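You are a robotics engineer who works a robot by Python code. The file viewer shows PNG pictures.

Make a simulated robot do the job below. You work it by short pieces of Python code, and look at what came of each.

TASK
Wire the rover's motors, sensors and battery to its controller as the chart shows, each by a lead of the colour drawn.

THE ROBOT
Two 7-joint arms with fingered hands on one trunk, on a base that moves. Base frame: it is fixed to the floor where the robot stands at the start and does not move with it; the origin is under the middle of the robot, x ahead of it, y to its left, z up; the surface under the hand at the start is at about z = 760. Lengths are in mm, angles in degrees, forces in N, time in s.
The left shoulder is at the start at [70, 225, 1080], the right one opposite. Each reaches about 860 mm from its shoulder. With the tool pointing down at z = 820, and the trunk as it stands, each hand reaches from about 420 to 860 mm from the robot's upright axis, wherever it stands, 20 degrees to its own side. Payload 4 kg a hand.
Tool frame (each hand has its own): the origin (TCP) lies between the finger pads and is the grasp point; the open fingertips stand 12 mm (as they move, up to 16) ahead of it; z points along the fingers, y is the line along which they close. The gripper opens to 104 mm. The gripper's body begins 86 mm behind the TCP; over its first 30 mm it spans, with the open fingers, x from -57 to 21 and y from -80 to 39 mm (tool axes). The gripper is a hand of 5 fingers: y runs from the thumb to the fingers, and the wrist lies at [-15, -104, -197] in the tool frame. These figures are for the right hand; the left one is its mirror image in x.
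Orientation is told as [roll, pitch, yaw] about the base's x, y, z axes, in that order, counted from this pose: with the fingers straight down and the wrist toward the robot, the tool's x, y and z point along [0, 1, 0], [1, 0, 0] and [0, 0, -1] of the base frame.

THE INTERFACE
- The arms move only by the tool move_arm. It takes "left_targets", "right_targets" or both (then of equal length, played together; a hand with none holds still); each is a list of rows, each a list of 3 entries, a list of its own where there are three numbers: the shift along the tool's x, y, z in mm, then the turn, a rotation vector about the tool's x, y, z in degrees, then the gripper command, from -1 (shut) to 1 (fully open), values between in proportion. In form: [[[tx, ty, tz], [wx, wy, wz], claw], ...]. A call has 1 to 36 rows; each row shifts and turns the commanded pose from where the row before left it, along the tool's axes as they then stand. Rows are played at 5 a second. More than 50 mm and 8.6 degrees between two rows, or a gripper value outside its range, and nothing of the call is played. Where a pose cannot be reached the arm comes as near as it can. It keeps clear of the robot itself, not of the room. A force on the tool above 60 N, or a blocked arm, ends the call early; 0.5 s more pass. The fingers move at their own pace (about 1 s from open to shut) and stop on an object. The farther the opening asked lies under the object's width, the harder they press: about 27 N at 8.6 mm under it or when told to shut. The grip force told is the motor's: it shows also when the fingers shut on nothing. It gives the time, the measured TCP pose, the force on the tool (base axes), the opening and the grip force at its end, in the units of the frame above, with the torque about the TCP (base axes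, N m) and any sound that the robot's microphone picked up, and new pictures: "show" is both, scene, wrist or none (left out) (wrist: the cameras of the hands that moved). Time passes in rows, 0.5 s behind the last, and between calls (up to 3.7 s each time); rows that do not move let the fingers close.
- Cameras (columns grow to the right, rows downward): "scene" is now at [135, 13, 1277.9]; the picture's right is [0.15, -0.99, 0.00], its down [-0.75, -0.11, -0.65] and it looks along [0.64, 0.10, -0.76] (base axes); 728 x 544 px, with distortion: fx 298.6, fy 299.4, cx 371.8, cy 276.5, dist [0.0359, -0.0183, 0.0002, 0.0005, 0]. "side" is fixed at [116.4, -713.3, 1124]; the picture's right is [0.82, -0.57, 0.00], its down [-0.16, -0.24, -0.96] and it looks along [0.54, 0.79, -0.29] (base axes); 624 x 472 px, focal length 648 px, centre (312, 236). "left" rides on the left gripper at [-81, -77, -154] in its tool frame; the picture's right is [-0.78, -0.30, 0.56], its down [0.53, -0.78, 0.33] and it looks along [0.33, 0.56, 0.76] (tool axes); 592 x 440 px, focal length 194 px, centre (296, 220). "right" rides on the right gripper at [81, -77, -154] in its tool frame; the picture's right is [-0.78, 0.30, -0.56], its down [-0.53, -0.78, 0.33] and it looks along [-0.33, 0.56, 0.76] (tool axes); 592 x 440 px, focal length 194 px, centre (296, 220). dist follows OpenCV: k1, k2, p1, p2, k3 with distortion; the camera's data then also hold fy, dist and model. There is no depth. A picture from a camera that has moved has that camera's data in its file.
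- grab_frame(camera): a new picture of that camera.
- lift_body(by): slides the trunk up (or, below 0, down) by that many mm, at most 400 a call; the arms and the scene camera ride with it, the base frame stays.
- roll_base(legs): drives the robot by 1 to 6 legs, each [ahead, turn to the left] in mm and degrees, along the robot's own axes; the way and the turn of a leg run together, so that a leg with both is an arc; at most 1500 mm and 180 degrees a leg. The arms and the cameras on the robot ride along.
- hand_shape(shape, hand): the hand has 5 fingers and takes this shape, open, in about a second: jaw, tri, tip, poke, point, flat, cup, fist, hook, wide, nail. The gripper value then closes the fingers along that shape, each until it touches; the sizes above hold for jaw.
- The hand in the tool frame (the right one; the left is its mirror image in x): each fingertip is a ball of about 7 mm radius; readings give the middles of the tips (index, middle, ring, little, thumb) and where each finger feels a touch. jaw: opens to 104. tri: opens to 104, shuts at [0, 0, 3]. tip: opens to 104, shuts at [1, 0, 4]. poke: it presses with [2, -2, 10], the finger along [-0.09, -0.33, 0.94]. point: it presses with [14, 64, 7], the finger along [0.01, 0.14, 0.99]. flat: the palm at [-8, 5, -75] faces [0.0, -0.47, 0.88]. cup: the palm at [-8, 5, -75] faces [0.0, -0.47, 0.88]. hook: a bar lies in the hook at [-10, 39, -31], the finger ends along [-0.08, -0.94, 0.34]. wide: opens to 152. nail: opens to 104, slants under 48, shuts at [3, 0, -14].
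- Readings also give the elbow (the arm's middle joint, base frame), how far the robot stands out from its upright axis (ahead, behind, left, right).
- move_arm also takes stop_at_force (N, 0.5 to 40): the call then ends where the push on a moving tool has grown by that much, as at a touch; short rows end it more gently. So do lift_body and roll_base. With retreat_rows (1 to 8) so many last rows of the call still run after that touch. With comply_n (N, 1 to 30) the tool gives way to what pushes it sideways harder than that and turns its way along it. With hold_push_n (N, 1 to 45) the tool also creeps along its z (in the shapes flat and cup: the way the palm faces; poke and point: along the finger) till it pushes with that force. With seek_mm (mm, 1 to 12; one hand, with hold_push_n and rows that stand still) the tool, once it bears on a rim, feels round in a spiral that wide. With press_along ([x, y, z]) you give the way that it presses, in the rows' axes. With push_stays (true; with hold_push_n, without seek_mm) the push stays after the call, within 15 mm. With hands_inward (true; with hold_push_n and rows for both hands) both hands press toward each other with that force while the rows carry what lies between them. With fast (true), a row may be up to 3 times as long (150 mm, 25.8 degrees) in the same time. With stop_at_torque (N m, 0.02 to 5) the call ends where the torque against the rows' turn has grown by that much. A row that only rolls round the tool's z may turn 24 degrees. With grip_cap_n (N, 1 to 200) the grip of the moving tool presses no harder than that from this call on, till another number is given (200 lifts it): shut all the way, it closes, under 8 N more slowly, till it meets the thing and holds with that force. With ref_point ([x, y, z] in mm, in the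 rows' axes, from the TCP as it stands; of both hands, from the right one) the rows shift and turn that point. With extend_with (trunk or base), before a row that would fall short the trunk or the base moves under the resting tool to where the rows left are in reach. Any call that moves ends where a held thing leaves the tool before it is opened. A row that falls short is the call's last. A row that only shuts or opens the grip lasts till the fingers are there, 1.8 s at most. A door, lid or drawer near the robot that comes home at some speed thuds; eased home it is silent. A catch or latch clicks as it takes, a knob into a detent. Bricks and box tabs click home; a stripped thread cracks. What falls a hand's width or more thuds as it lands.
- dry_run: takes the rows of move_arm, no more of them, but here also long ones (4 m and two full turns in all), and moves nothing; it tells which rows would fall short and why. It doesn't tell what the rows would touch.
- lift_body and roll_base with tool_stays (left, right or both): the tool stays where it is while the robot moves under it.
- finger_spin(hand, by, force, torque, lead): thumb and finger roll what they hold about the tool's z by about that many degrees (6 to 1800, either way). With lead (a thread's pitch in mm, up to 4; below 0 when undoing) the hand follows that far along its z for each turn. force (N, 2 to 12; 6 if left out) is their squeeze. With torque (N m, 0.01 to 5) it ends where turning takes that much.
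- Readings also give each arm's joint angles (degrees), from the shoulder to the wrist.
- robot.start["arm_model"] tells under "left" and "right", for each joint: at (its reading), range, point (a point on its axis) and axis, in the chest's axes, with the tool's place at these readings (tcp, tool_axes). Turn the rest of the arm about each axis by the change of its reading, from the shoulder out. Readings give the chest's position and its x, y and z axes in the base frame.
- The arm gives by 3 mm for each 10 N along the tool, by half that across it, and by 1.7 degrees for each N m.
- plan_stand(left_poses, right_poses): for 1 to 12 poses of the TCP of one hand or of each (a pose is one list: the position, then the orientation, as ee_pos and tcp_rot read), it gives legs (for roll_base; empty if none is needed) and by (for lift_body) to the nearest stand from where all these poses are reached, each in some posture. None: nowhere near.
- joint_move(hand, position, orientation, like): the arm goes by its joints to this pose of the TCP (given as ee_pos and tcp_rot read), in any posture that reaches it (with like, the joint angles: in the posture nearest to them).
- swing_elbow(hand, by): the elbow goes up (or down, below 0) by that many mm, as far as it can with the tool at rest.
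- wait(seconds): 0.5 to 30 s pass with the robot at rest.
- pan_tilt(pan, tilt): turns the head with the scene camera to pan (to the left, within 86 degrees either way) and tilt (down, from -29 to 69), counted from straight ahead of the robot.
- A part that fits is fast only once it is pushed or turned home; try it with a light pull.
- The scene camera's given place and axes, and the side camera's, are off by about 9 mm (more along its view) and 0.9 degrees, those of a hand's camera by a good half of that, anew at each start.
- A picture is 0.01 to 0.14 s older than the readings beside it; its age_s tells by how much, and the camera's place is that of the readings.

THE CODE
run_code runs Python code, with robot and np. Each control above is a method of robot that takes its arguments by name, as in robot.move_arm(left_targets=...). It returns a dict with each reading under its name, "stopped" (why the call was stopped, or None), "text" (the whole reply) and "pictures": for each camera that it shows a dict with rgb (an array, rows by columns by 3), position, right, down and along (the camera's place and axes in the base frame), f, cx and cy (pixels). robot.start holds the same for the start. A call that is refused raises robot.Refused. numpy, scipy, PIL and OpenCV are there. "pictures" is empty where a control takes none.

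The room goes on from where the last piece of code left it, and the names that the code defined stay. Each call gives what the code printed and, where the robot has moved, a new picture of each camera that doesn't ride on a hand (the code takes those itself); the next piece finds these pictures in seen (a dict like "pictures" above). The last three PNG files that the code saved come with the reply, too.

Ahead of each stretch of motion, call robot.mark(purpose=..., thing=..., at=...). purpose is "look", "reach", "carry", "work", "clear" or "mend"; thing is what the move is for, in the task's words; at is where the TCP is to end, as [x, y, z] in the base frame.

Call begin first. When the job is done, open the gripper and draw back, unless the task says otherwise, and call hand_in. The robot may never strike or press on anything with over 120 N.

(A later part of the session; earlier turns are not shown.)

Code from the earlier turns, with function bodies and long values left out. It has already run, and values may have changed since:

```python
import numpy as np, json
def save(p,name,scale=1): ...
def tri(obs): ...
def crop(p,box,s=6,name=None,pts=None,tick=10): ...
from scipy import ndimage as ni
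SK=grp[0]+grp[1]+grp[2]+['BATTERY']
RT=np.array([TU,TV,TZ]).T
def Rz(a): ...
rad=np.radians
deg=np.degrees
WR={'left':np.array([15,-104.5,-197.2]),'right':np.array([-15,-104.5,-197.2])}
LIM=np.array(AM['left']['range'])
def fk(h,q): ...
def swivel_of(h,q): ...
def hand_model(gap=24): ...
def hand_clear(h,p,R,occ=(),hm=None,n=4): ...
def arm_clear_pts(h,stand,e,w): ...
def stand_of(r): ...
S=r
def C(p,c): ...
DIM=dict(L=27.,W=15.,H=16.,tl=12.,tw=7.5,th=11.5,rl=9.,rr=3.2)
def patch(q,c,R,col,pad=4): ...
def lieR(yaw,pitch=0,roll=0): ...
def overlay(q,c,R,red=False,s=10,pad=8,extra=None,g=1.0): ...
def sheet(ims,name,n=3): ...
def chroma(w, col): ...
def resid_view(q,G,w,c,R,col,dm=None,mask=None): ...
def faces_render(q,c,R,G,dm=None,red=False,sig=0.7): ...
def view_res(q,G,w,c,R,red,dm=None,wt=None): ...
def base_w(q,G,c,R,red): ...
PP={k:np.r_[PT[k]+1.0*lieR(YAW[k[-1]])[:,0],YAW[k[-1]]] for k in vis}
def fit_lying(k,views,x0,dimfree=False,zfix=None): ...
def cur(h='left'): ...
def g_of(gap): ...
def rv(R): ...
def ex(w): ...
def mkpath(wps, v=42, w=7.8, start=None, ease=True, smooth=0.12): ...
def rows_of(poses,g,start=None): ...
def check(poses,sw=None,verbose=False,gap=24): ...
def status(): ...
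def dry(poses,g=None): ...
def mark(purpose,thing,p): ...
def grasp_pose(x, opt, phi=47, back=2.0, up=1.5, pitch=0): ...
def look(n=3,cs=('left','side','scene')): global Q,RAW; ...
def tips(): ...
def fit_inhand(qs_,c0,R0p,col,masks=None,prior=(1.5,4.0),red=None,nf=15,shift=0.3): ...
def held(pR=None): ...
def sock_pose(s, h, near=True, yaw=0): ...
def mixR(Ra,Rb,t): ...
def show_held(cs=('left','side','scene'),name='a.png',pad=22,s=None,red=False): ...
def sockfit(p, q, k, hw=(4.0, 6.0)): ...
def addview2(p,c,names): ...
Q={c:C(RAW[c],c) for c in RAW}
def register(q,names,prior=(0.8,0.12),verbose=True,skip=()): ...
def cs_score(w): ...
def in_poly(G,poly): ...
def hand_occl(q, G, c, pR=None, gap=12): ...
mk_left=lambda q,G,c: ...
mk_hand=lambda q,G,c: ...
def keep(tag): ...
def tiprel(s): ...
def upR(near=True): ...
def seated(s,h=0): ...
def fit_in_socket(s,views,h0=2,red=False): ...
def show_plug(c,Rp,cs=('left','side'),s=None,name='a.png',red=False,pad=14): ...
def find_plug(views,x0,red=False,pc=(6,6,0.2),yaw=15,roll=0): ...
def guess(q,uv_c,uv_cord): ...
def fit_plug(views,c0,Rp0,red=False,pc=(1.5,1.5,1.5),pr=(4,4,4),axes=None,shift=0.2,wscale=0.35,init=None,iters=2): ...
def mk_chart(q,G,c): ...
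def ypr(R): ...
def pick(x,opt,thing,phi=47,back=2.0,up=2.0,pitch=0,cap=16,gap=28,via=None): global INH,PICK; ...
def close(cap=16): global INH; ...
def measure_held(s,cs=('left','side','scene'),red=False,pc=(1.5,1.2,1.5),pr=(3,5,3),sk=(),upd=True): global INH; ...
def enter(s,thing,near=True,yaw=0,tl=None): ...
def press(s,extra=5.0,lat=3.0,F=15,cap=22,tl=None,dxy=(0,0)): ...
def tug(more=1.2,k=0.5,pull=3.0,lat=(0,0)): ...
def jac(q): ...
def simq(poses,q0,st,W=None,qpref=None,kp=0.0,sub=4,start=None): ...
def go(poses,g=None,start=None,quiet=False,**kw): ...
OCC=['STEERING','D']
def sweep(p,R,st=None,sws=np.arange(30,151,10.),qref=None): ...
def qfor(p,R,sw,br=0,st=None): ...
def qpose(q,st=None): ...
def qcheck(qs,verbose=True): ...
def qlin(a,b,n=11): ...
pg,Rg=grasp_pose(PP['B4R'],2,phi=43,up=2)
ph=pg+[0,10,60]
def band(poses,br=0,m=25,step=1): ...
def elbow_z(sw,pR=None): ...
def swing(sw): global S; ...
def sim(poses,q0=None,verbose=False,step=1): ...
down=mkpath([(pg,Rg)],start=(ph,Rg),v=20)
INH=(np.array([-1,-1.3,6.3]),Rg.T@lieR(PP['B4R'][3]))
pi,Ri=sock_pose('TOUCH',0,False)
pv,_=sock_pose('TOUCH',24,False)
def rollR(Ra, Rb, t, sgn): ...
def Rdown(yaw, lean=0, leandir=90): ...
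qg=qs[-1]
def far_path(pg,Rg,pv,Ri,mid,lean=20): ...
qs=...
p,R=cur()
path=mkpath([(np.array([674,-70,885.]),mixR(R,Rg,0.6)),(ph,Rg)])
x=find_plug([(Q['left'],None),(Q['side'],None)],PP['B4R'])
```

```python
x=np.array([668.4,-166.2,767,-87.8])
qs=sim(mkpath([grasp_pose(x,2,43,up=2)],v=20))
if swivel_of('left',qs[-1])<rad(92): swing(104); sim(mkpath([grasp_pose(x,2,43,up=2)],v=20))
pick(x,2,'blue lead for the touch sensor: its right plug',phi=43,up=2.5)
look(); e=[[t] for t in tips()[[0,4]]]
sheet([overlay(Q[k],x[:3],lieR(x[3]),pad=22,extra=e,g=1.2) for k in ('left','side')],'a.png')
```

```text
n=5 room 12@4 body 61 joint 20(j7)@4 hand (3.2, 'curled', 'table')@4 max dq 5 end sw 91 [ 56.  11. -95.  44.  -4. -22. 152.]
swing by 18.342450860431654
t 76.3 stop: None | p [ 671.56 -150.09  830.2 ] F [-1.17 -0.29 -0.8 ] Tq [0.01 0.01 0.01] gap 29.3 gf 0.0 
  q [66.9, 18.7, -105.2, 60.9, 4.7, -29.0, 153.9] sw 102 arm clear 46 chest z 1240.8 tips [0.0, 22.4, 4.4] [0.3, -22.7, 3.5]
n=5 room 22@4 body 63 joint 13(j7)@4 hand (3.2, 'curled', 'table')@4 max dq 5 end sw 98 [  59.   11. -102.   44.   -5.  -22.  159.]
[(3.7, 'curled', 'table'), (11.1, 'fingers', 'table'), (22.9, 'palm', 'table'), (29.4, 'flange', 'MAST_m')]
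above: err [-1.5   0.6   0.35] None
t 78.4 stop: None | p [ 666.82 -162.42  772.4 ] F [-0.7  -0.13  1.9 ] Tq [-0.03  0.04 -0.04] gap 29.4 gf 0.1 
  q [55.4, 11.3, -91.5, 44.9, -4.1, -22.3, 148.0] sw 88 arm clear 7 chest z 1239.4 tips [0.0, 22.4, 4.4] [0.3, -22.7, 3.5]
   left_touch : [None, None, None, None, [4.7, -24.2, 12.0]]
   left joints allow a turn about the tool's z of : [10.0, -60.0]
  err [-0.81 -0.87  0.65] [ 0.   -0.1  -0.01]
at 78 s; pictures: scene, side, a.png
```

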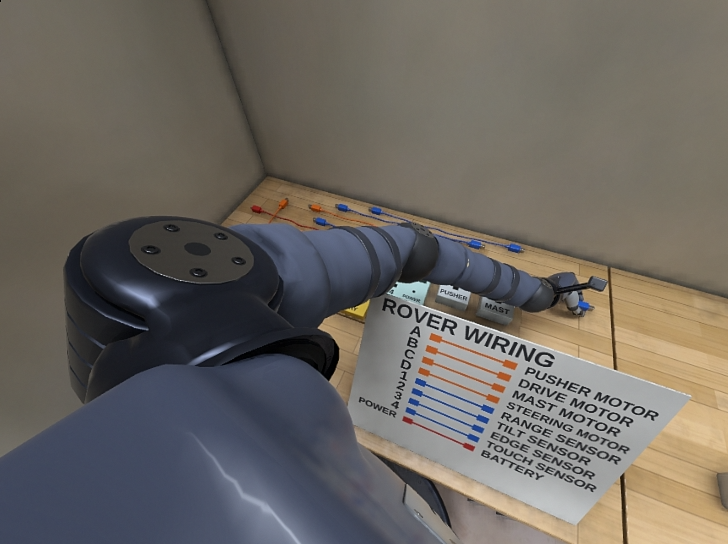

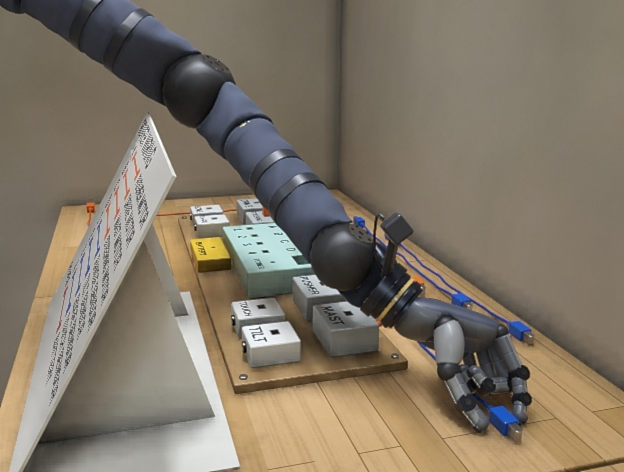

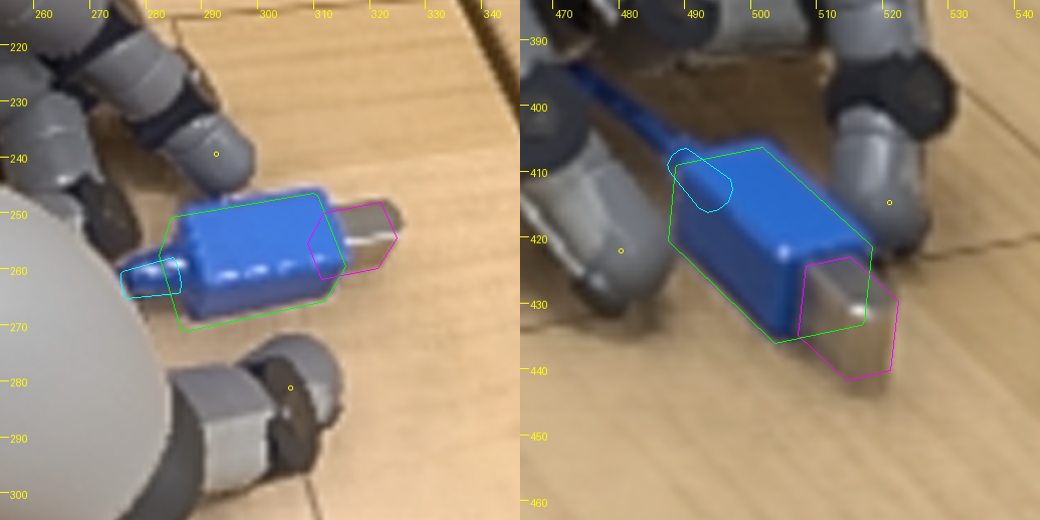

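```python
def close(cap=18,d=(0,0,0)):
    global INH
    p,R=cur(); go([(p+np.array(d),R)]*3,-1,grip_cap_n=cap)
    x=PICK[0]; p,R=cur(); c=R.T@(x[:3]+[0,0,1.0]-p); c[1]=-1.3; INH=(c,R.T@lieR(x[3])); print('in hand',INH[0])
close(18,(1.3,0,0))
look(); keep('B4R closed'); show_held(('left','side'))
p,R=cur(); pi,Ri=sock_pose('TOUCH',0,False); pv,_=sock_pose('TOUCH',24,False); print(hand_clear('left',pi,Ri,OCC))
cp=far_path(p,R,pv,Ri,np.array([590,10,895.]),20); qs=sim(cp,verbose=True,step=3); dry(cp)
```

```text
t 79.5 stop: None | p [ 667.96 -162.04  771.2 ] F [-0.03  0.09  0.8 ] Tq [ 0.01 -0.01 -0.02] gap 9.8 gf 10.2 
  q [55.4, 11.3, -91.5, 44.8, -4.0, -22.2, 147.9] sw 88 arm clear 7 chest z 1239.3 tips [-0.7, 12.4, 3.9] [-1.0, -14.6, 3.8]
   left_mean force : [-0.36, -0.07, 1.16]
   left_touch : [[0.3, 7.9, 3.9], None, None, None, [-0.1, -9.1, 5.0]]
   right_mean force : [0.04, -0.03, 0.33]
   left joints allow a turn about the tool's z of : [10.0, -60.0]
  err [-0.16  0.38 -1.2 ] [ 0.  -0.1  0. ]
in hand [-0.5  -1.3   5.23]
[(7.8, 'cam', 'plugD'), (9.1, 'tips', 'TOUCH_m'), (16.9, 'fingers', 'TOUCH_m'), (34.1, 'tips', 'PUSHER_m')]
0 [ 668. -158.  792.] sw 90 [ 58.  15. -93.  51.  -0. -25. 146.] room 22 body 69 (24.5, 'curled', 'table')
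3 [ 657. -116.  848.] sw 100 [  68.   28. -102.   72.    5.  -28.  133.] room 72 body 95 (88.1, 'fingers', 'table')
6 [635. -69. 871.] sw 107 [  77.   37. -112.   85.    2.  -23.  121.] room 95 body 111 (73.2, 'tips', 'MAST_m')
9 [618. -34. 885.] sw 107 [  79.   44. -114.   88.   -9.   -6.  113.] room 113 body 120 (63.0, 'tips', 'MAST_m')
12 [600.  -4. 894.] sw 106 [  81.   48. -113.   88.  -19.   11.  102.] room 124 body 125 (69.2, 'tips', 'MAST_m')
15 [578.  23. 895.] sw 102 [  77.   52. -107.   87.  -24.   27.   86.] room 125 body 128 (70.0, 'tips', 'MAST_m')
18 [549.  46. 891.] sw 99 [  73.   54. -102.   86.  -27.   41.   68.] room 125 body 130 (66.6, 'tips', 'MAST_m')
21 [521.  67. 885.] sw 98 [  72.   54. -101.   86.  -32.   54.   52.] room 125 body 130 (62.8, 'tips', 'MAST_m')
24 [494.  89. 875.] sw 98 [ 70.  57. -99.  90. -38.  58.  33.] room 129 body 132 (62.1, 'tips', 'PUSHER_m')
27 [484.  97. 842.] sw 98 [ 65.  55. -99.  88. -42.  60.  17.] room 125 body 130 (31.4, 'cam', 'plugD')
n=28 room 22@0 body 69 joint 26(j7)@0 hand (24.5, 'curled', 'table')@0 max dq 8 end sw 98 [ 65.  55. -99.  88. -42.  60.  17.]
every row is in reach
at 80 s; pictures: scene, side, a.png
```

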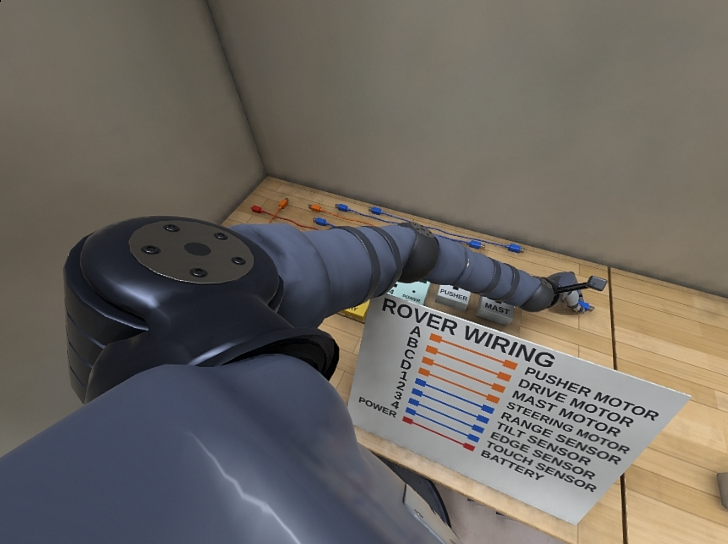

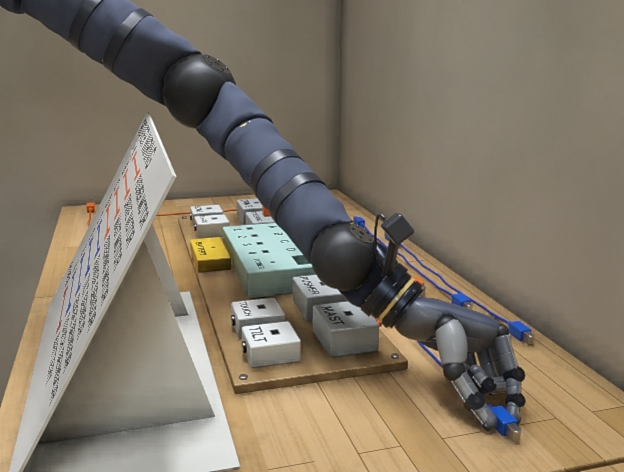

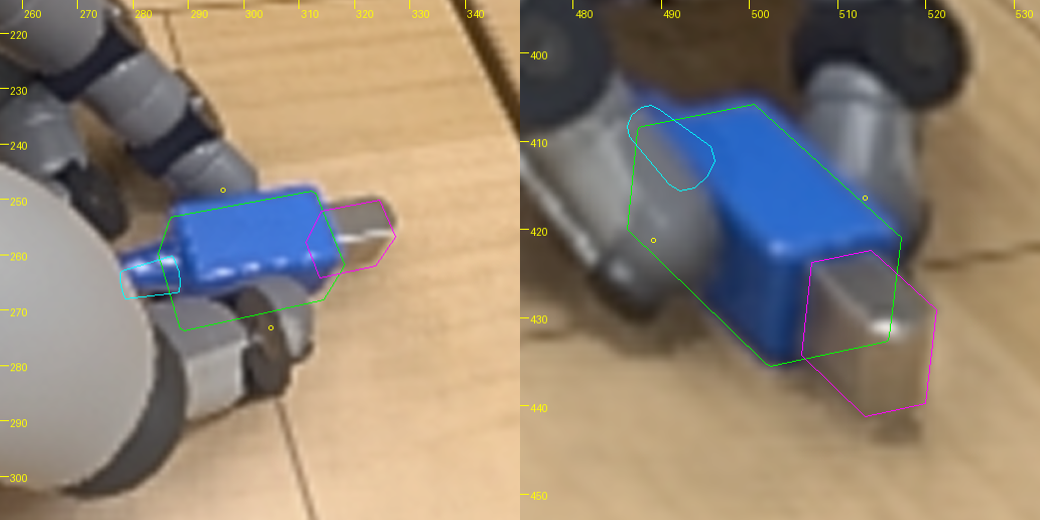

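```python
mark('carry','blue plug into the TOUCH sensor',pi)
go(cp)
look(); keep('TOUCH hover'); INH0=INH; measure_held('TOUCH',('left','side')); save(Q['left'],'l.png',2)
```

```text
t 85.6 stop: None | p [484.37  96.27 842.3 ] F [ 0.28  0.1  -0.2 ] Tq [-0.02 -0.01 -0.01] gap 13.9 gf 8.4 
  q [65.0, 55.3, -98.5, 88.3, -41.8, 60.0, 17.1] sw 98 arm clear 125 chest z 1239.7 tips [-0.7, 12.4, 3.9] [-1.3, -13.2, 2.9]
   left_touch : [[-1.1, 8.2, 3.4], None, None, None, [-1.3, -8.3, 2.7]]
   left joints allow a turn about the tool's z of : [140.0, -130.0]
  err [ 0.83 -0.75  0.23] [ 0.1   0.11 -0.21]
reg [-0.93  0.37  0.66] [ 0.03 -0.04  0.03] {'POWER': (0.1, -0.1), 'PUSHER': (-0.2, -0.0), 'MAST': (0.0, 0.1)}
shift [-2.35  1.3  -2.09] turn [-2.18  1.27  0.66] tip-sock [-2.14 -0.38 10.65] in hand [-2.87  1.05  5.9 ]
at 86 s; pictures: scene, side, a.png, l.png
```

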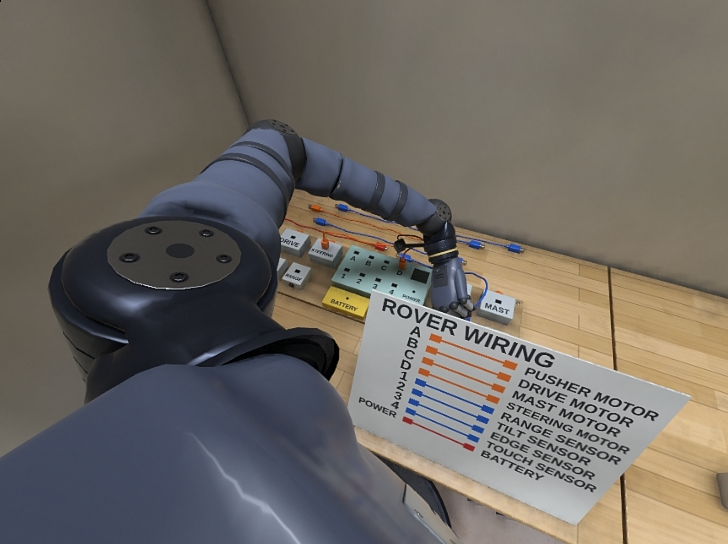

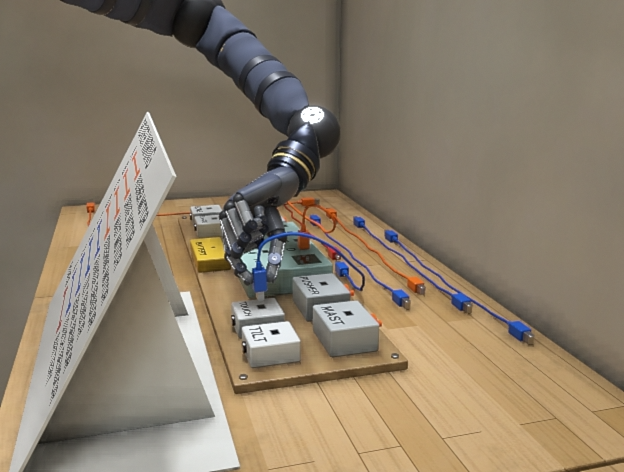

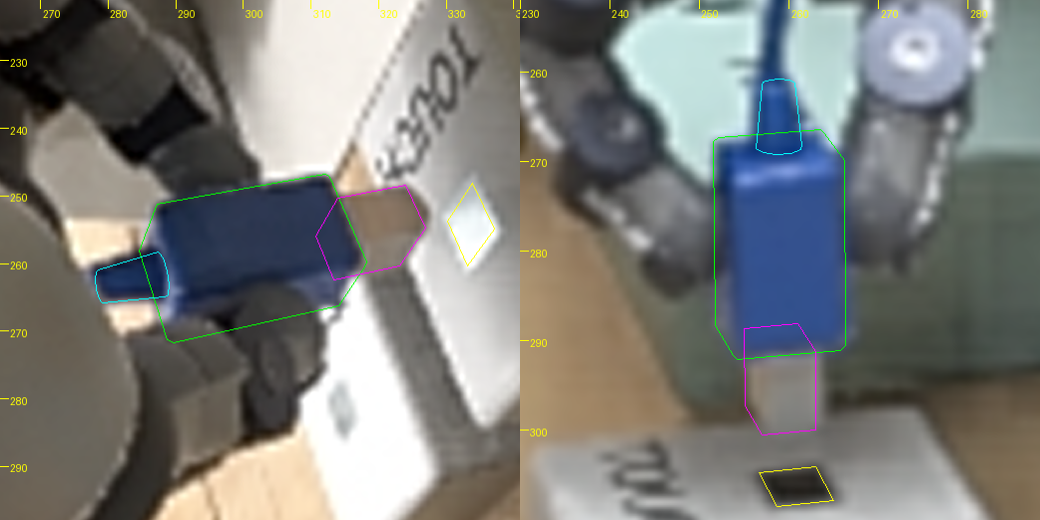

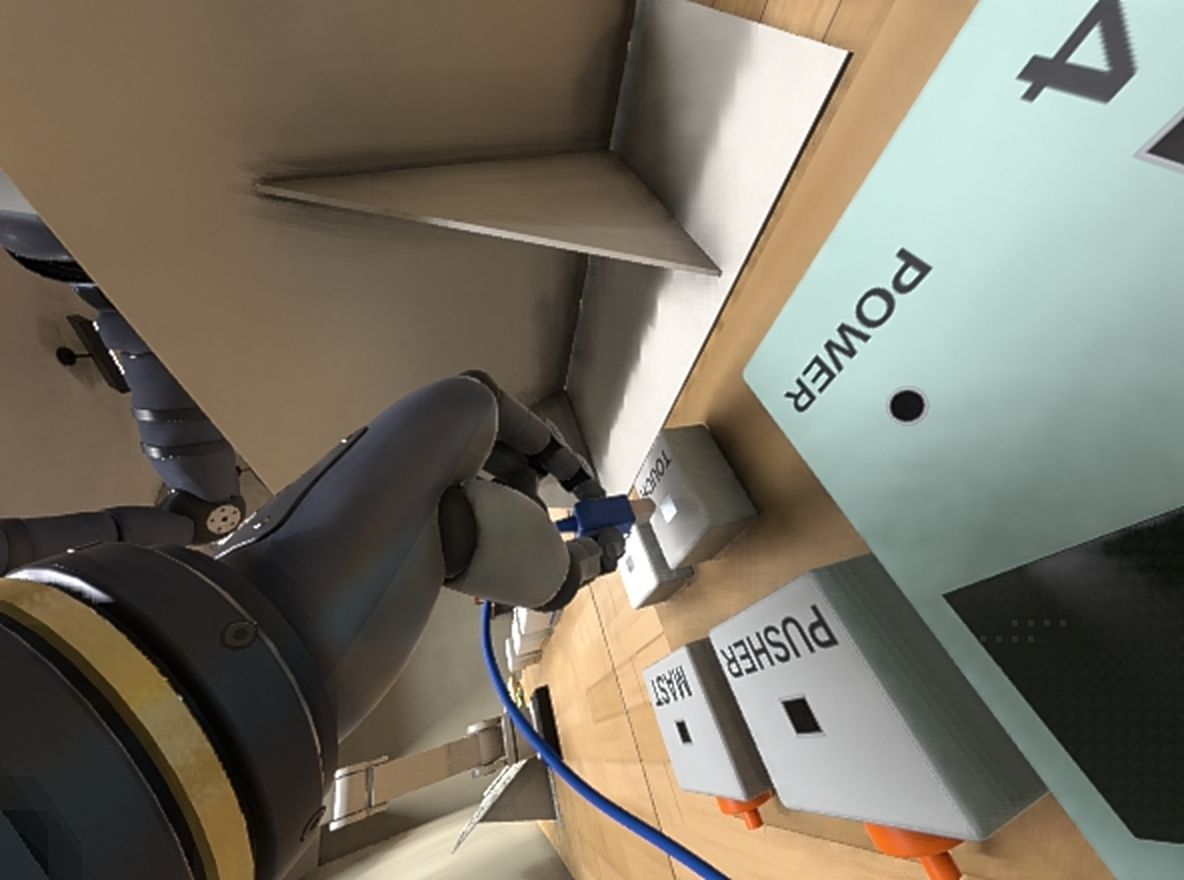

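```python
def nudge_inh(d):
    global INH
    p,R=cur(); INH=(INH[0]+R.T@np.array(d,float),INH[1])
def force(): return np.array(S.get('left_mean force',S['left_ft_force']))@RT
def home(s,tl=None,cap=22,Fmax=19):
    tl=tl or DIM['tl']; t0=tiprel(s); p,R=cur(); rem=tl+t0[2]
    tot=rem+1.5; n=int(np.ceil(tot/2.0)); lat=-0.5*t0[:2]
    go([(p+np.r_[lat*min(1,(i+1)/2),-tot*(i+1)/n],R) for i in range(n)],quiet=True,stop_at_force=16,grip_cap_n=cap)
    for it in range(4):
        t=tiprel(s); F=force(); print('  tip',t,'F',F,'grip',S['left_finger_force'],S.get('heard'),S['stopped'])
        if S.get('heard') or F[2]>Fmax or t[2]<-tl-2.5 or S['stopped']: break
        p,R=cur(); dz=np.clip(tl+t[2]+2.5,2,5.5); d=np.r_[-np.clip(t[:2]*1.1,-4,4),-dz]
        go([(p+d*f,R) for f in (0.4,0.75,1)],quiet=True)
    return S.get('heard')
nudge_inh((0.4,0,0))
enter('TOUCH','blue plug into the TOUCH sensor',near=False)
if tiprel('TOUCH')[2]<-2.5: print(home('TOUCH'))
look(); measure_held('TOUCH',('left','side'),upd=False,pr=(3,8,3))
```

```text
before [-0.66  0.72  2.05] None
t 88.7 stop: stopped in row 7 (left hand): the force on the tool changed by as much as was asked; the commanded pose now lies on the row's line, as far along as the tool got | p [486.58  95.96 824.2 ] F [-0.28 -0.41  1.5 ] Tq [-0.01  0.02  0.  ] gap 12.6 gf 17.7 
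  q [64.6, 53.4, -99.5, 86.7, -44.1, 58.9, 17.9] sw 99 arm clear 120 chest z 1239.7 tips [-1.1, 11.6, 3.2] [-1.3, -13.2, 2.9]
   left_touch : [[-1.2, 8.2, 3.4], None, None, None, [-0.9, -7.7, 2.7]]
   left joints allow a turn about the tool's z of : [140.0, -130.0]
   stopped in row 7 (left hand) : the force on the tool changed by as much as was asked; the commanded pose now lies on the row's line, as far along as the tool got
  err [1.37 0.26 1.95] [0. 0. 0.]
tip [ 1.24  0.41 -7.55]
  tip [ 0.71 -0.55 -9.54] F [0.28 0.73 6.6 ] grip 21.9 None None
  tip [  0.54   0.49 -13.84] F [1.58 0.63 6.9 ] grip 22.4 snap None
snap
reg [-1.16  0.36  1.02] [-0.04 -0.01 -0.03] {'POWER': (-0.0, -0.2), 'PUSHER': (-0.2, -0.0), 'MAST': (0.1, 0.1)}
shift [-0.96 -0.89  2.9 ] turn [-5.03  1.42  3.37] tip-sock [ -0.97  -2.65 -10.82] in hand [-0.27  1.53  4.29]
at 91 s; pictures: scene, side, a.png
```

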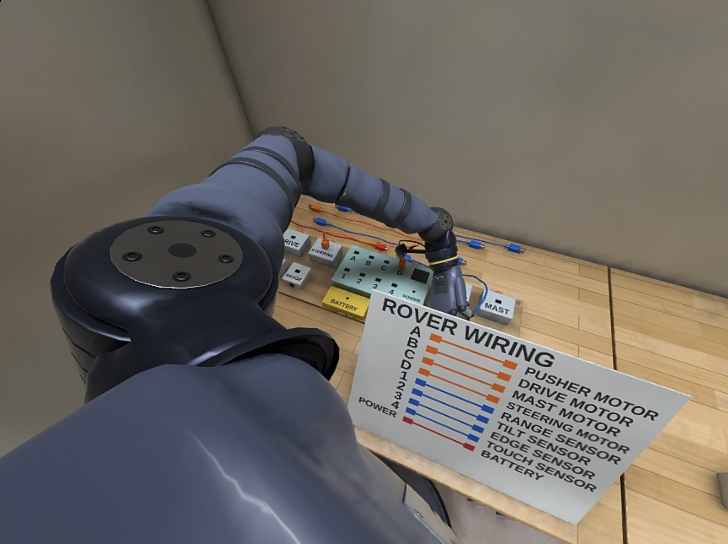

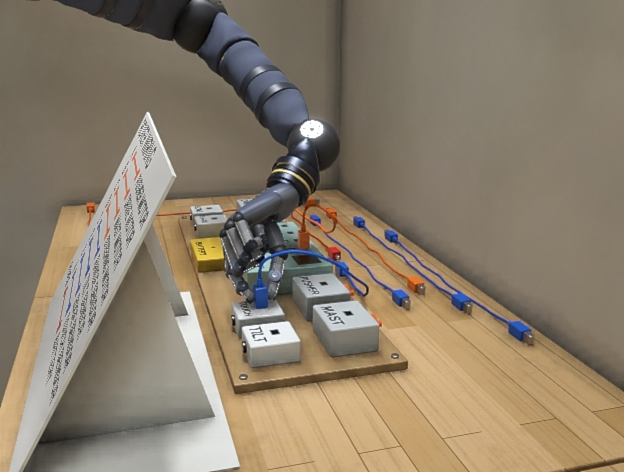

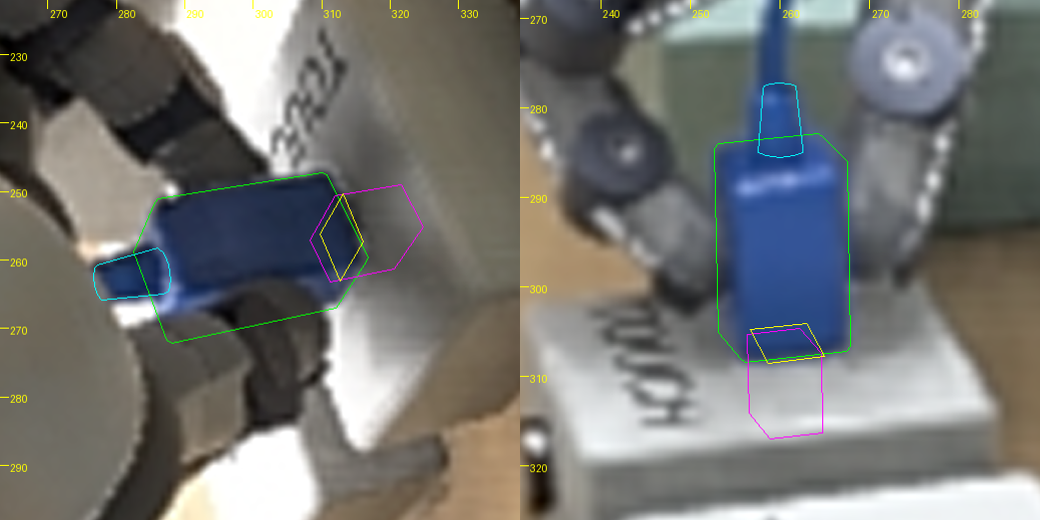

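```python
def tug(pull=3.2):
    p,R=cur(); F=force(); up=0.75*(F[2]+pull); n=max(3,int(np.ceil(up/2.5)))
    ps=[(p+np.array([F[0]*0.2,F[1]*0.2,up])*(i+1)/n,R) for i in range(n)]; go(ps+[ps[-1]]*2,quiet=True,stop_at_force=float(max(F[2],0)+pull))
    print('tug: rose',round(cur()[0][2]-p[2],1),'of',round(up,1),'F',force(),'held' if S['stopped'] else 'no stop')
    return bool(S['stopped']) or force()[2]<-1.8
ok=tug(); print(ok)
OCC=['STEERING','D','TOUCH']
p,R=cur(); end=(np.array([600,170,950.]),Rdown(-60,0))
path=[(p,R)]*2+mkpath([(p+[0,16,16],R),(p+[-4,32,55],R),(np.array([510,150,925.]),Rdown(-155,28)),(np.array([560,165,945.]),Rdown(-105,12)),end],v=30,w=7.8)
sim(path,verbose=True,step=3); dry(path)
```

```text
tug: rose 1.7 of 7.6 F [ 0.9  -0.99 -3.88] no stop
True
0 [487.  96. 820.] sw 99 [ 64.  53. -99.  86. -44.  59.  17.] room 122 body 128 (1.9, 'tips', 'plugTOUCH')
3 [485. 122. 858.] sw 98 [ 67.  60. -99.  93. -45.  61.  20.] room 135 body 136 (27.1, 'tips', 'plugTOUCH')
6 [497. 144. 912.] sw 96 [ 74.  66. -99.  97. -41.  63.  39.] room 144 body 142 (79.0, 'tips', 'plugTOUCH')
9 [521. 155. 932.] sw 95 [  78.   69. -100.   97.  -38.   60.   59.] room 148 body 144 (102.2, 'tips', 'plugTOUCH')
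12 [543. 161. 941.] sw 95 [  81.   72. -103.   99.  -40.   50.   81.] room 152 body 147 (115.3, 'tips', 'ctl')
15 [564. 166. 946.] sw 96 [  87.   74. -107.  103.  -49.   40.  109.] room 155 body 149 (110.3, 'cam', 'chart')
18 [584. 169. 949.] sw 97 [  96.   74. -116.  109.  -75.   31.  152.] room 156 body 149 (107.9, 'cam', 'chart')
21 [600. 170. 950.] sw 99 [ 101.   72. -120.  112. -103.   34.  193.] room 152 body 147 (115.4, 'cam', 'chart')
n=22 room 122@0 body 128 joint -21(j7)@21 hand (1.9, 'tips', 'plugTOUCH')@0 max dq 18 end sw 99 [ 101.   72. -120.  112. -103.   34.  193.]
every row is in reach
at 93 s; pictures: scene, side
```

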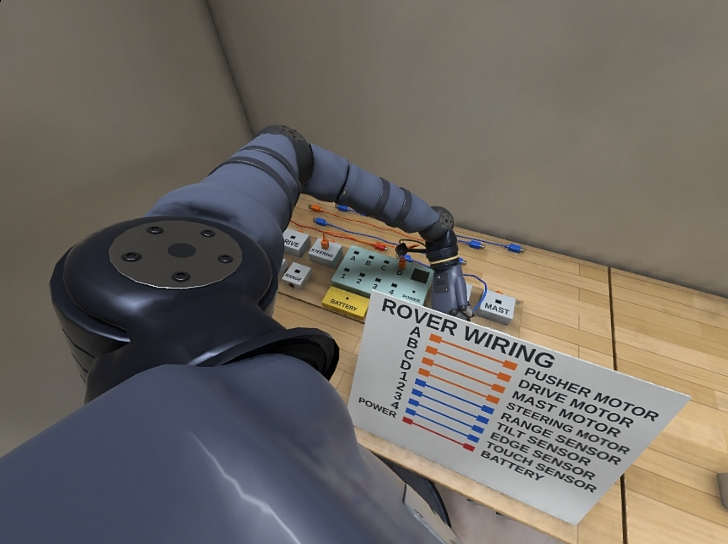

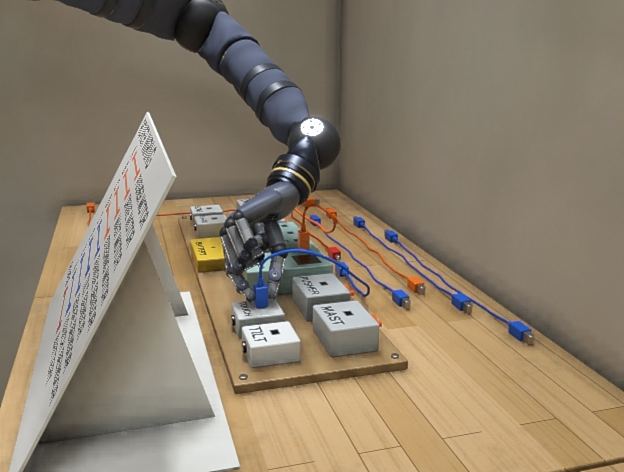

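```python
def simscore(poses,q0=None):
    q0=S['left_joint angles'] if q0 is None else q0; st=stand_of(S); qs=simq(poses,q0,st,sub=2)
    jm=np.minimum(qs-LIM[:,0],LIM[:,1]-qs); room=[]
    for q in qs[::2]:
        _,_,sh,e,w=fk('left',q); d,b=arm_clear_pts('left',st,e[None],w); room.append(min(d[0],b[0]+20))
    return jm.min(),min(room),np.abs(np.diff(np.r_[[q0],qs],axis=0)).max(),qs[-1]
p,R=cur(); endp=(np.array([660,215,900.]),Rdown(0,25,-90)); out=[]
for l1 in (25,35):
  for l2 in (15,25,35,45):
    for ld in (90,120,150):
        pa=mkpath([(p+[0,16,16],R),(p+[-4,32,55],R),(np.array([520,135,915.]),Rdown(-140,l1)),(np.array([590,150,925.]),Rdown(-70,l2,ld)),(np.array([640,185,925.]),Rdown(-25,l2*0.2,ld)),endp],v=35,w=7.8)
        sc_=simscore(pa); out.append((sc_,(l1,l2,ld),pa)); print((l1,l2,ld),len(pa),np.round(sc_[:3]),sc_[3].round())
```

```text
(25, 15, 90) 29 [-68.  53.  25.] [ 107.  -28. -215.  101.   30.   -2.  190.]
(25, 15, 120) 29 [-67.  53.  23.] [ 108.  -28. -214.  101.   43.   -3.  176.]
(25, 15, 150) 29 [-90. 121.  42.] [  84.   50. -110.  101. -139.   87.  262.]
(25, 25, 90) 29 [-59.  57.  24.] [ 112.  -21. -206.  101.   76.  -10.  137.]
(25, 25, 120) 29 [-7. 90. 20.] [ 111.   32. -153.  101.   59.  -64.  102.]
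(25, 25, 150) 29 [-30.  91.  26.] [ 118.    8. -177.  101.   70.  -41.  116.]
(25, 35, 90) 30 [-11.  95.  20.] [ 113.   29. -157.  101.   61.  -61.  104.]
(25, 35, 120) 30 [13. 74. 18.] [  37.   42.  -45.  101.   10. -102.   51.]
(25, 35, 150) 29 [19. 66. 14.] [ 58.  51. -75. 101.  27. -96.  68.]
(25, 45, 90) 31 [ 25. 122.  11.] [  77.   51. -100.  101.   37.  -90.   79.]
(25, 45, 120) 30 [-51.  97.  43.] [  72.   52.  -94.  101.  215.   91. -104.]
(25, 45, 150) 30 [12. 29. 27.] [  26.   29.  -24.  101.   -6. -103.   34.]
(35, 15, 90) 29 [-67.  53.  19.] [ 108.  -28. -214.  101.   38.   -2.  181.]
(35, 15, 120) 29 [-65.  53.  21.] [ 109.  -27. -212.  101.   58.   -4.  160.]
(35, 15, 150) 28 [-65.  58.  26.] [ 109.  -27. -212.  101.   58.   -4.  160.]
(35, 25, 90) 29 [-50.  64.  21.] [ 115.  -14. -197.  101.   77.  -18.  129.]
(35, 25, 120) 29 [  3. 108.  15.] [ 106.   38. -143.  101.   54.  -71.   97.]
(35, 25, 150) 29 [-7. 91. 18.] [ 111.   32. -152.  101.   59.  -65.  102.]
(35, 35, 90) 30 [-8. 95. 20.] [ 112.   31. -154.  101.   59.  -63.  102.]
(35, 35, 120) 29 [13. 65. 22.] [  35.   40.  -40.  101.    7. -102.   48.]
(35, 35, 150) 29 [14. 66. 21.] [  40.   44.  -48.  101.   13. -101.   54.]
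(35, 45, 90) 30 [ 25. 123.  11.] [ 75.  52. -98. 101.  36. -90.  78.]
(35, 45, 120) 30 [-51.  96.  42.] [  74.   52.  -96.  101.  215.   91. -103.]
(35, 45, 150) 30 [16. -5. 34.] [ 22.  17. -11. 101. -20. -99.  20.]
at 93 s; pictures: none, as the robot has not moved
```

```python
path=[o[2] for o in out if o[1]==(35,45,90)][0]; qs=sim(path,verbose=True,step=3); dry(path)
mark('clear','blue plug in the TOUCH sensor',path[18][0])
go([(p,R)]*2+path[:19],g_of(28)); print(qs[18].round())
```

```text
0 [487. 110. 833.] sw 99 [ 65.  56. -99.  89. -44.  60.  18.] room 128 body 131 (4.4, 'tips', 'plugTOUCH')
3 [489. 132. 894.] sw 97 [ 69.  65. -98.  96. -38.  61.  29.] room 143 body 140 (59.5, 'tips', 'plugTOUCH')
6 [515. 134. 913.] sw 97 [ 69.  67. -97.  93. -27.  58.  42.] room 146 body 142 (79.1, 'tips', 'plugTOUCH')
9 [538. 138. 919.] sw 98 [ 64.  69. -95.  91. -13.  54.  48.] room 150 body 144 (92.0, 'tips', 'PUSHER_m')
12 [561. 142. 923.] sw 99 [ 59.  72. -93.  91.   3.  46.  52.] room 154 body 146 (93.6, 'tips', 'PUSHER_m')
15 [585. 148. 925.] sw 100 [ 53.  74. -90.  94.  22.  37.  53.] room 159 body 149 (87.9, 'cam', 'chart')
18 [607. 158. 925.] sw 98 [ 54.  78. -88. 104.  31.  10.  57.] room 144 body 152 (83.0, 'cam', 'chart')
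21 [628. 174. 925.] sw 95 [ 68.  78. -94. 111.  39. -21.  61.] room 136 body 151 (99.0, 'tips', 'ctl')
24 [644. 190. 924.] sw 92 [ 73.  71. -93. 112.  41. -52.  68.] room 142 body 146 (98.5, 'tips', 'plugD')
27 [656. 207. 910.] sw 93 [ 75.  58. -95. 107.  37. -80.  75.] room 131 body 135 (85.9, 'tips', 'plugD')
29 [660. 215. 900.] sw 95 [ 75.  52. -97. 101.  36. -90.  78.] room 121 body 128 (78.3, 'tips', 'plugD')
n=30 room 121@29 body 128 joint 25(j6)@29 hand (4.4, 'tips', 'plugTOUCH')@0 max dq 11 end sw 95 [ 75.  52. -97. 101.  36. -90.  78.]
every row is in reach
t 99.0 stop: None | p [604.07 157.38 929.2 ] F [-0.44  0.38 -0.8 ] Tq [ 0.   -0.01  0.02] gap 29.5 gf 0.0 
  q [53.3, 78.4, -86.3, 104.6, 29.7, 10.0, 57.5] sw 97 arm clear 142 chest z 1242.5 tips [-0.1, 21.3, 4.0] [-0.3, -22.0, 2.8]
   left joints allow a turn about the tool's z of : [300.0, 0.0]
  err [-2.81 -0.77  4.2 ] [0.06 0.01 0.17]
[ 54.  78. -88. 104.  31.  10.  57.]
at 99 s; pictures: scene, side
```

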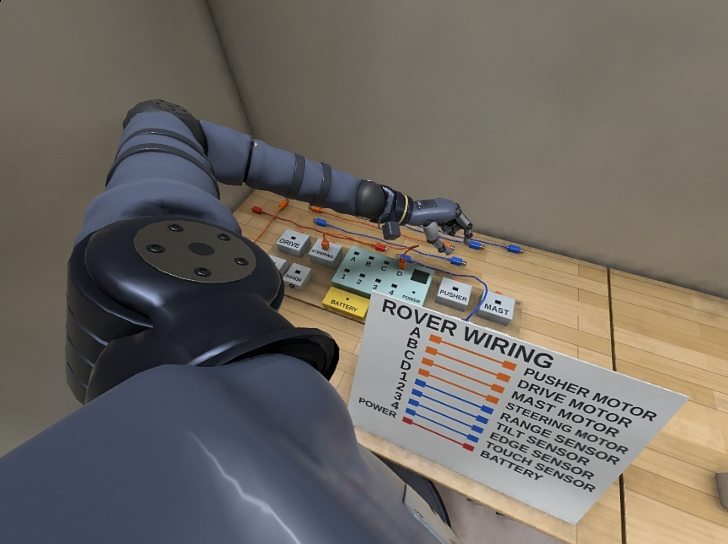

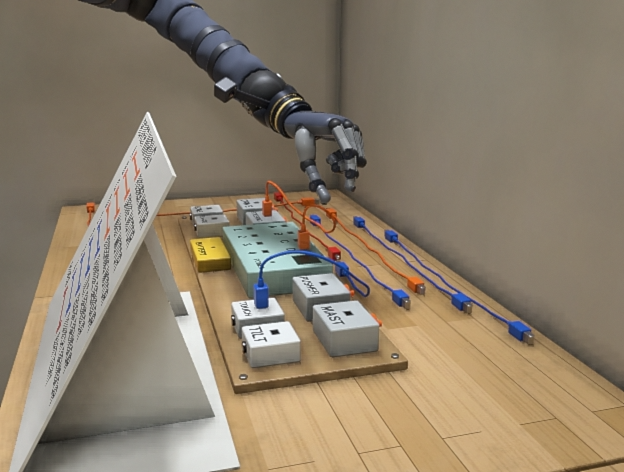

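```python
look(); keep('mid')
Q['scene']=register(Q['scene'],SK,prior=(1.0,0.1))[0]; Q['left']=register(Q['left'],SK)[0]
save(Q['left'],'l.png',2)
sheet([crop(Q['scene'],(385,235,455,290),11,tick=5),crop(Q['side'],(310,245,380,300),11,tick=5)],'a.png')
```

```text
reg [-0.36 -0.11  0.1 ] [-0.03  0.   -0.01] {'A': (0.0, -0.0), 'B': (-0.0, -0.1), 'C': (-0.1, -0.1), '1': (-0.0, 0.0), '2': (0.0, 0.1), '3': (0.0, 0.1), '4': (0.0, 0.1), 'POWER': (-0.0, -0.0), 'DRIVE': (0.0, 0.0), 'PUSHER': (-0.0, -0.0), 'MAST': (0.1, 0.0), 'RANGE': (-0.0, -0.0), 'BATTERY': (-0.0, 0.0)}
reg [-0.86  0.28 -0.06] [-0.05  0.02 -0.04] {'POWER': (0.0, 0.1), 'PUSHER': (0.0, -0.1), 'MAST': (0.0, 0.0), 'TILT': (-0.1, -0.0)}
at 99 s; pictures: l.png, a.png
```

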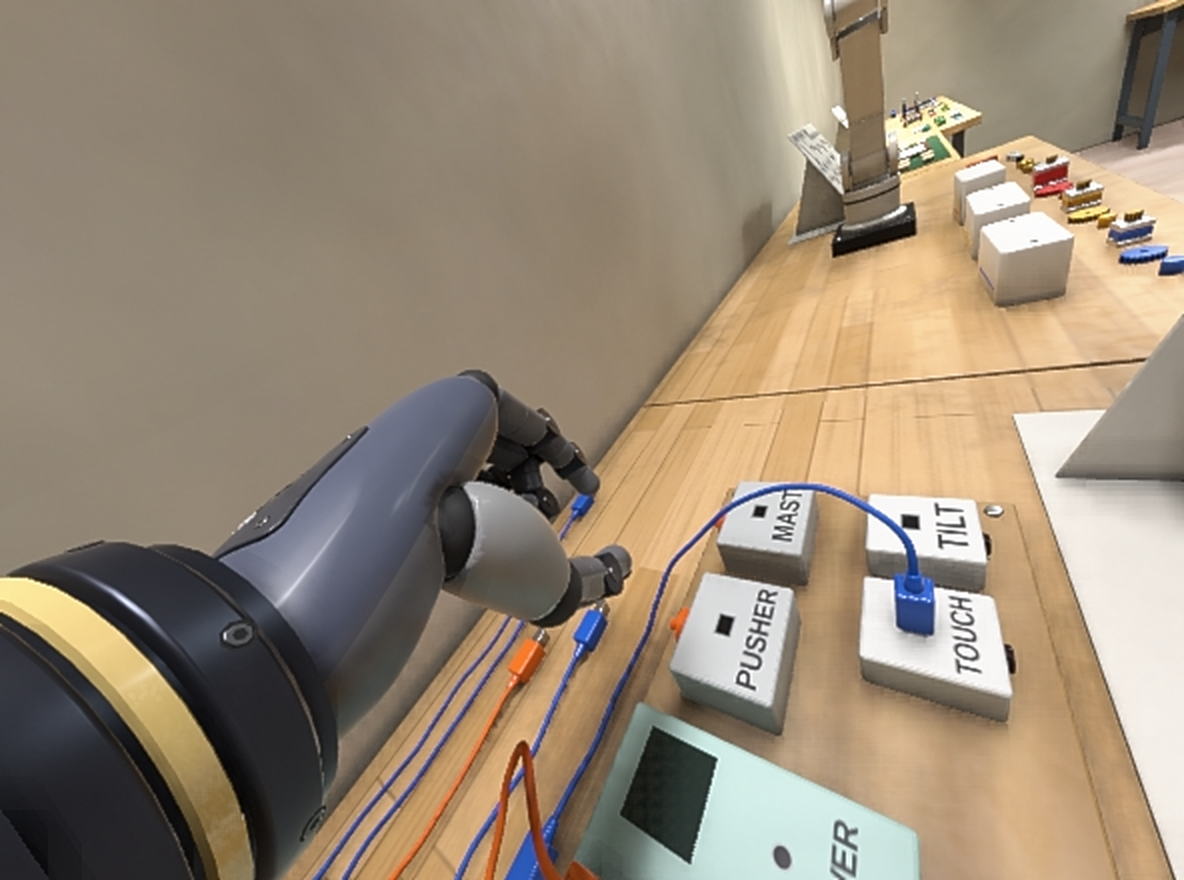

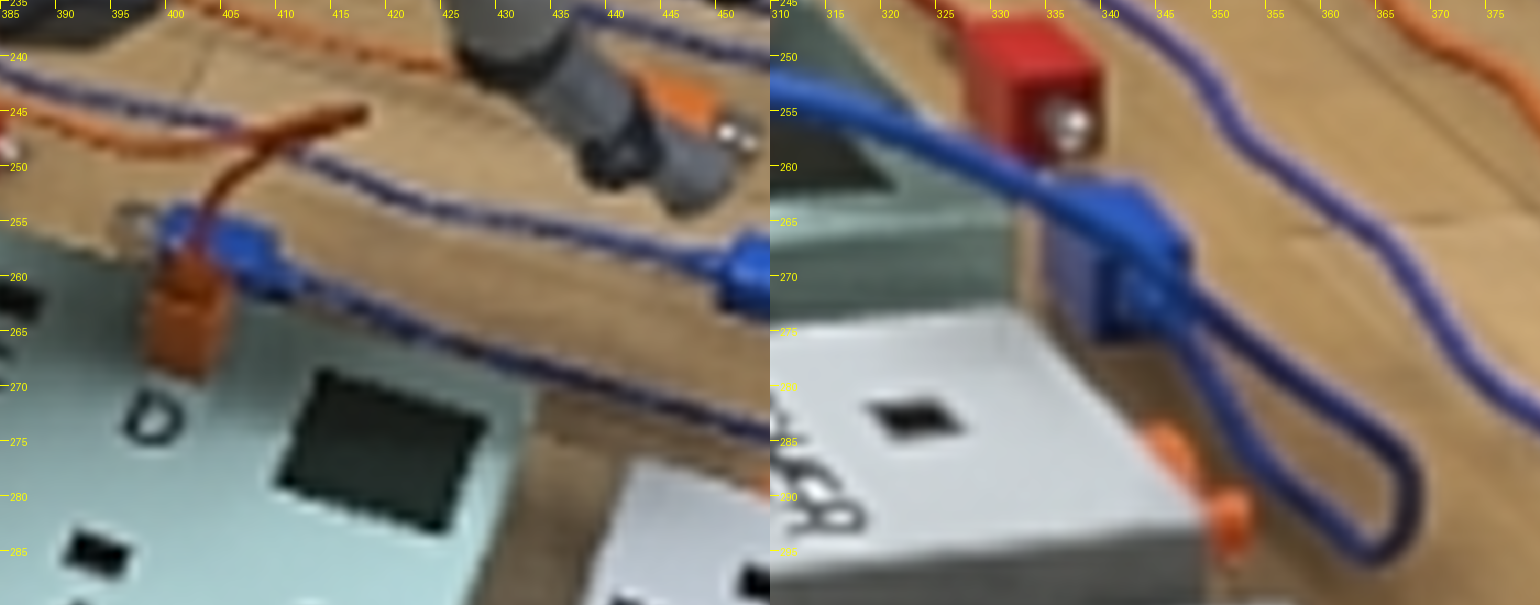

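```python
def mk_col(col):
    # hide pixels of other colours
    def f(q,G,c):
        w=np.asarray(q['rgb'],float)[G[...,1].astype(int),G[...,0].astype(int)]; s=cs_score(w)>10; blue=w[...,2]>w[...,0]
        bad=s&(~blue if col=='B' else blue)
        bad|=(w[...,1]>w[...,0]+8)&(w[...,1]>w[...,2]-3)
        return ni.binary_dilation(bad,iterations=1)
    return f
def mk_or(*fs): return lambda q,G,c: np.any([f(q,G,c) for f in fs],0)
def mk_poly(P): return lambda q,G,c: in_poly(G,np.array(P,float))
X,e=tri([(Q['scene'],(404,257.5)),(Q['side'],(341.3,268.7))]); print(X,e)
x=find_plug([(Q['scene'],mk_col('B')),(Q['side'],mk_poly([[325,255],[337,260.5],[335,265],[325,260]])),(Q['left'],mk_col('B'))],np.r_[X,90]); print(x)
show_plug(x[:3],lieR(x[3]),('left','side','scene'))
for phi in (47,51,55):
    for pitch in (0,-8,-15):
        print(phi,pitch,hand_clear('left',*grasp_pose(x,1,phi,up=2.5,pitch=pitch),OCC,hand_model(23),5))
```

```text
[654.02 280.13 767.41] [array([-0.06,  0.18]), array([ 0.26, -0.22])]
[654.   278.47 767.29  88.98]
47 0 [(-1.0, 'cam', 'PUSHER_m'), (0.7, 'tips', 'board'), (4.3, 'fingers', 'board'), (5.8, 'fingers', 'ctl'), (10.6, 'fingers', 'table')]
47 -8 [(1.1, 'tips', 'board'), (7.5, 'fingers', 'board'), (7.7, 'fingers', 'table'), (9.4, 'cam', 'PUSHER_m'), (13.1, 'fingers', 'ctl')]
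47 -15 [(2.2, 'tips', 'board'), (5.0, 'fingers', 'table'), (10.3, 'fingers', 'board'), (17.6, 'cam', 'PUSHER_m'), (19.0, 'fingers', 'ctl')]
51 0 [(0.8, 'tips', 'board'), (5.1, 'fingers', 'board'), (7.1, 'fingers', 'ctl'), (11.2, 'fingers', 'table'), (11.6, 'cam', 'PUSHER_m')]
51 -8 [(1.1, 'tips', 'board'), (8.3, 'fingers', 'table'), (8.4, 'fingers', 'board'), (14.3, 'fingers', 'ctl'), (20.0, 'tips', 'ctl')]
51 -15 [(2.3, 'tips', 'board'), (5.6, 'fingers', 'table'), (11.2, 'fingers', 'board'), (20.1, 'fingers', 'ctl'), (20.5, 'tips', 'ctl')]
55 0 [(0.8, 'tips', 'board'), (5.8, 'fingers', 'board'), (8.2, 'fingers', 'ctl'), (11.8, 'fingers', 'table'), (18.6, 'tips', 'ctl')]
55 -8 [(1.1, 'tips', 'board'), (8.8, 'fingers', 'table'), (9.1, 'fingers', 'board'), (15.3, 'fingers', 'ctl'), (20.0, 'tips', 'ctl')]
55 -15 [(2.3, 'tips', 'board'), (6.2, 'fingers', 'table'), (12.0, 'fingers', 'board'), (20.5, 'tips', 'ctl'), (20.9, 'fingers', 'ctl')]
at 99 s; pictures: a.png
```

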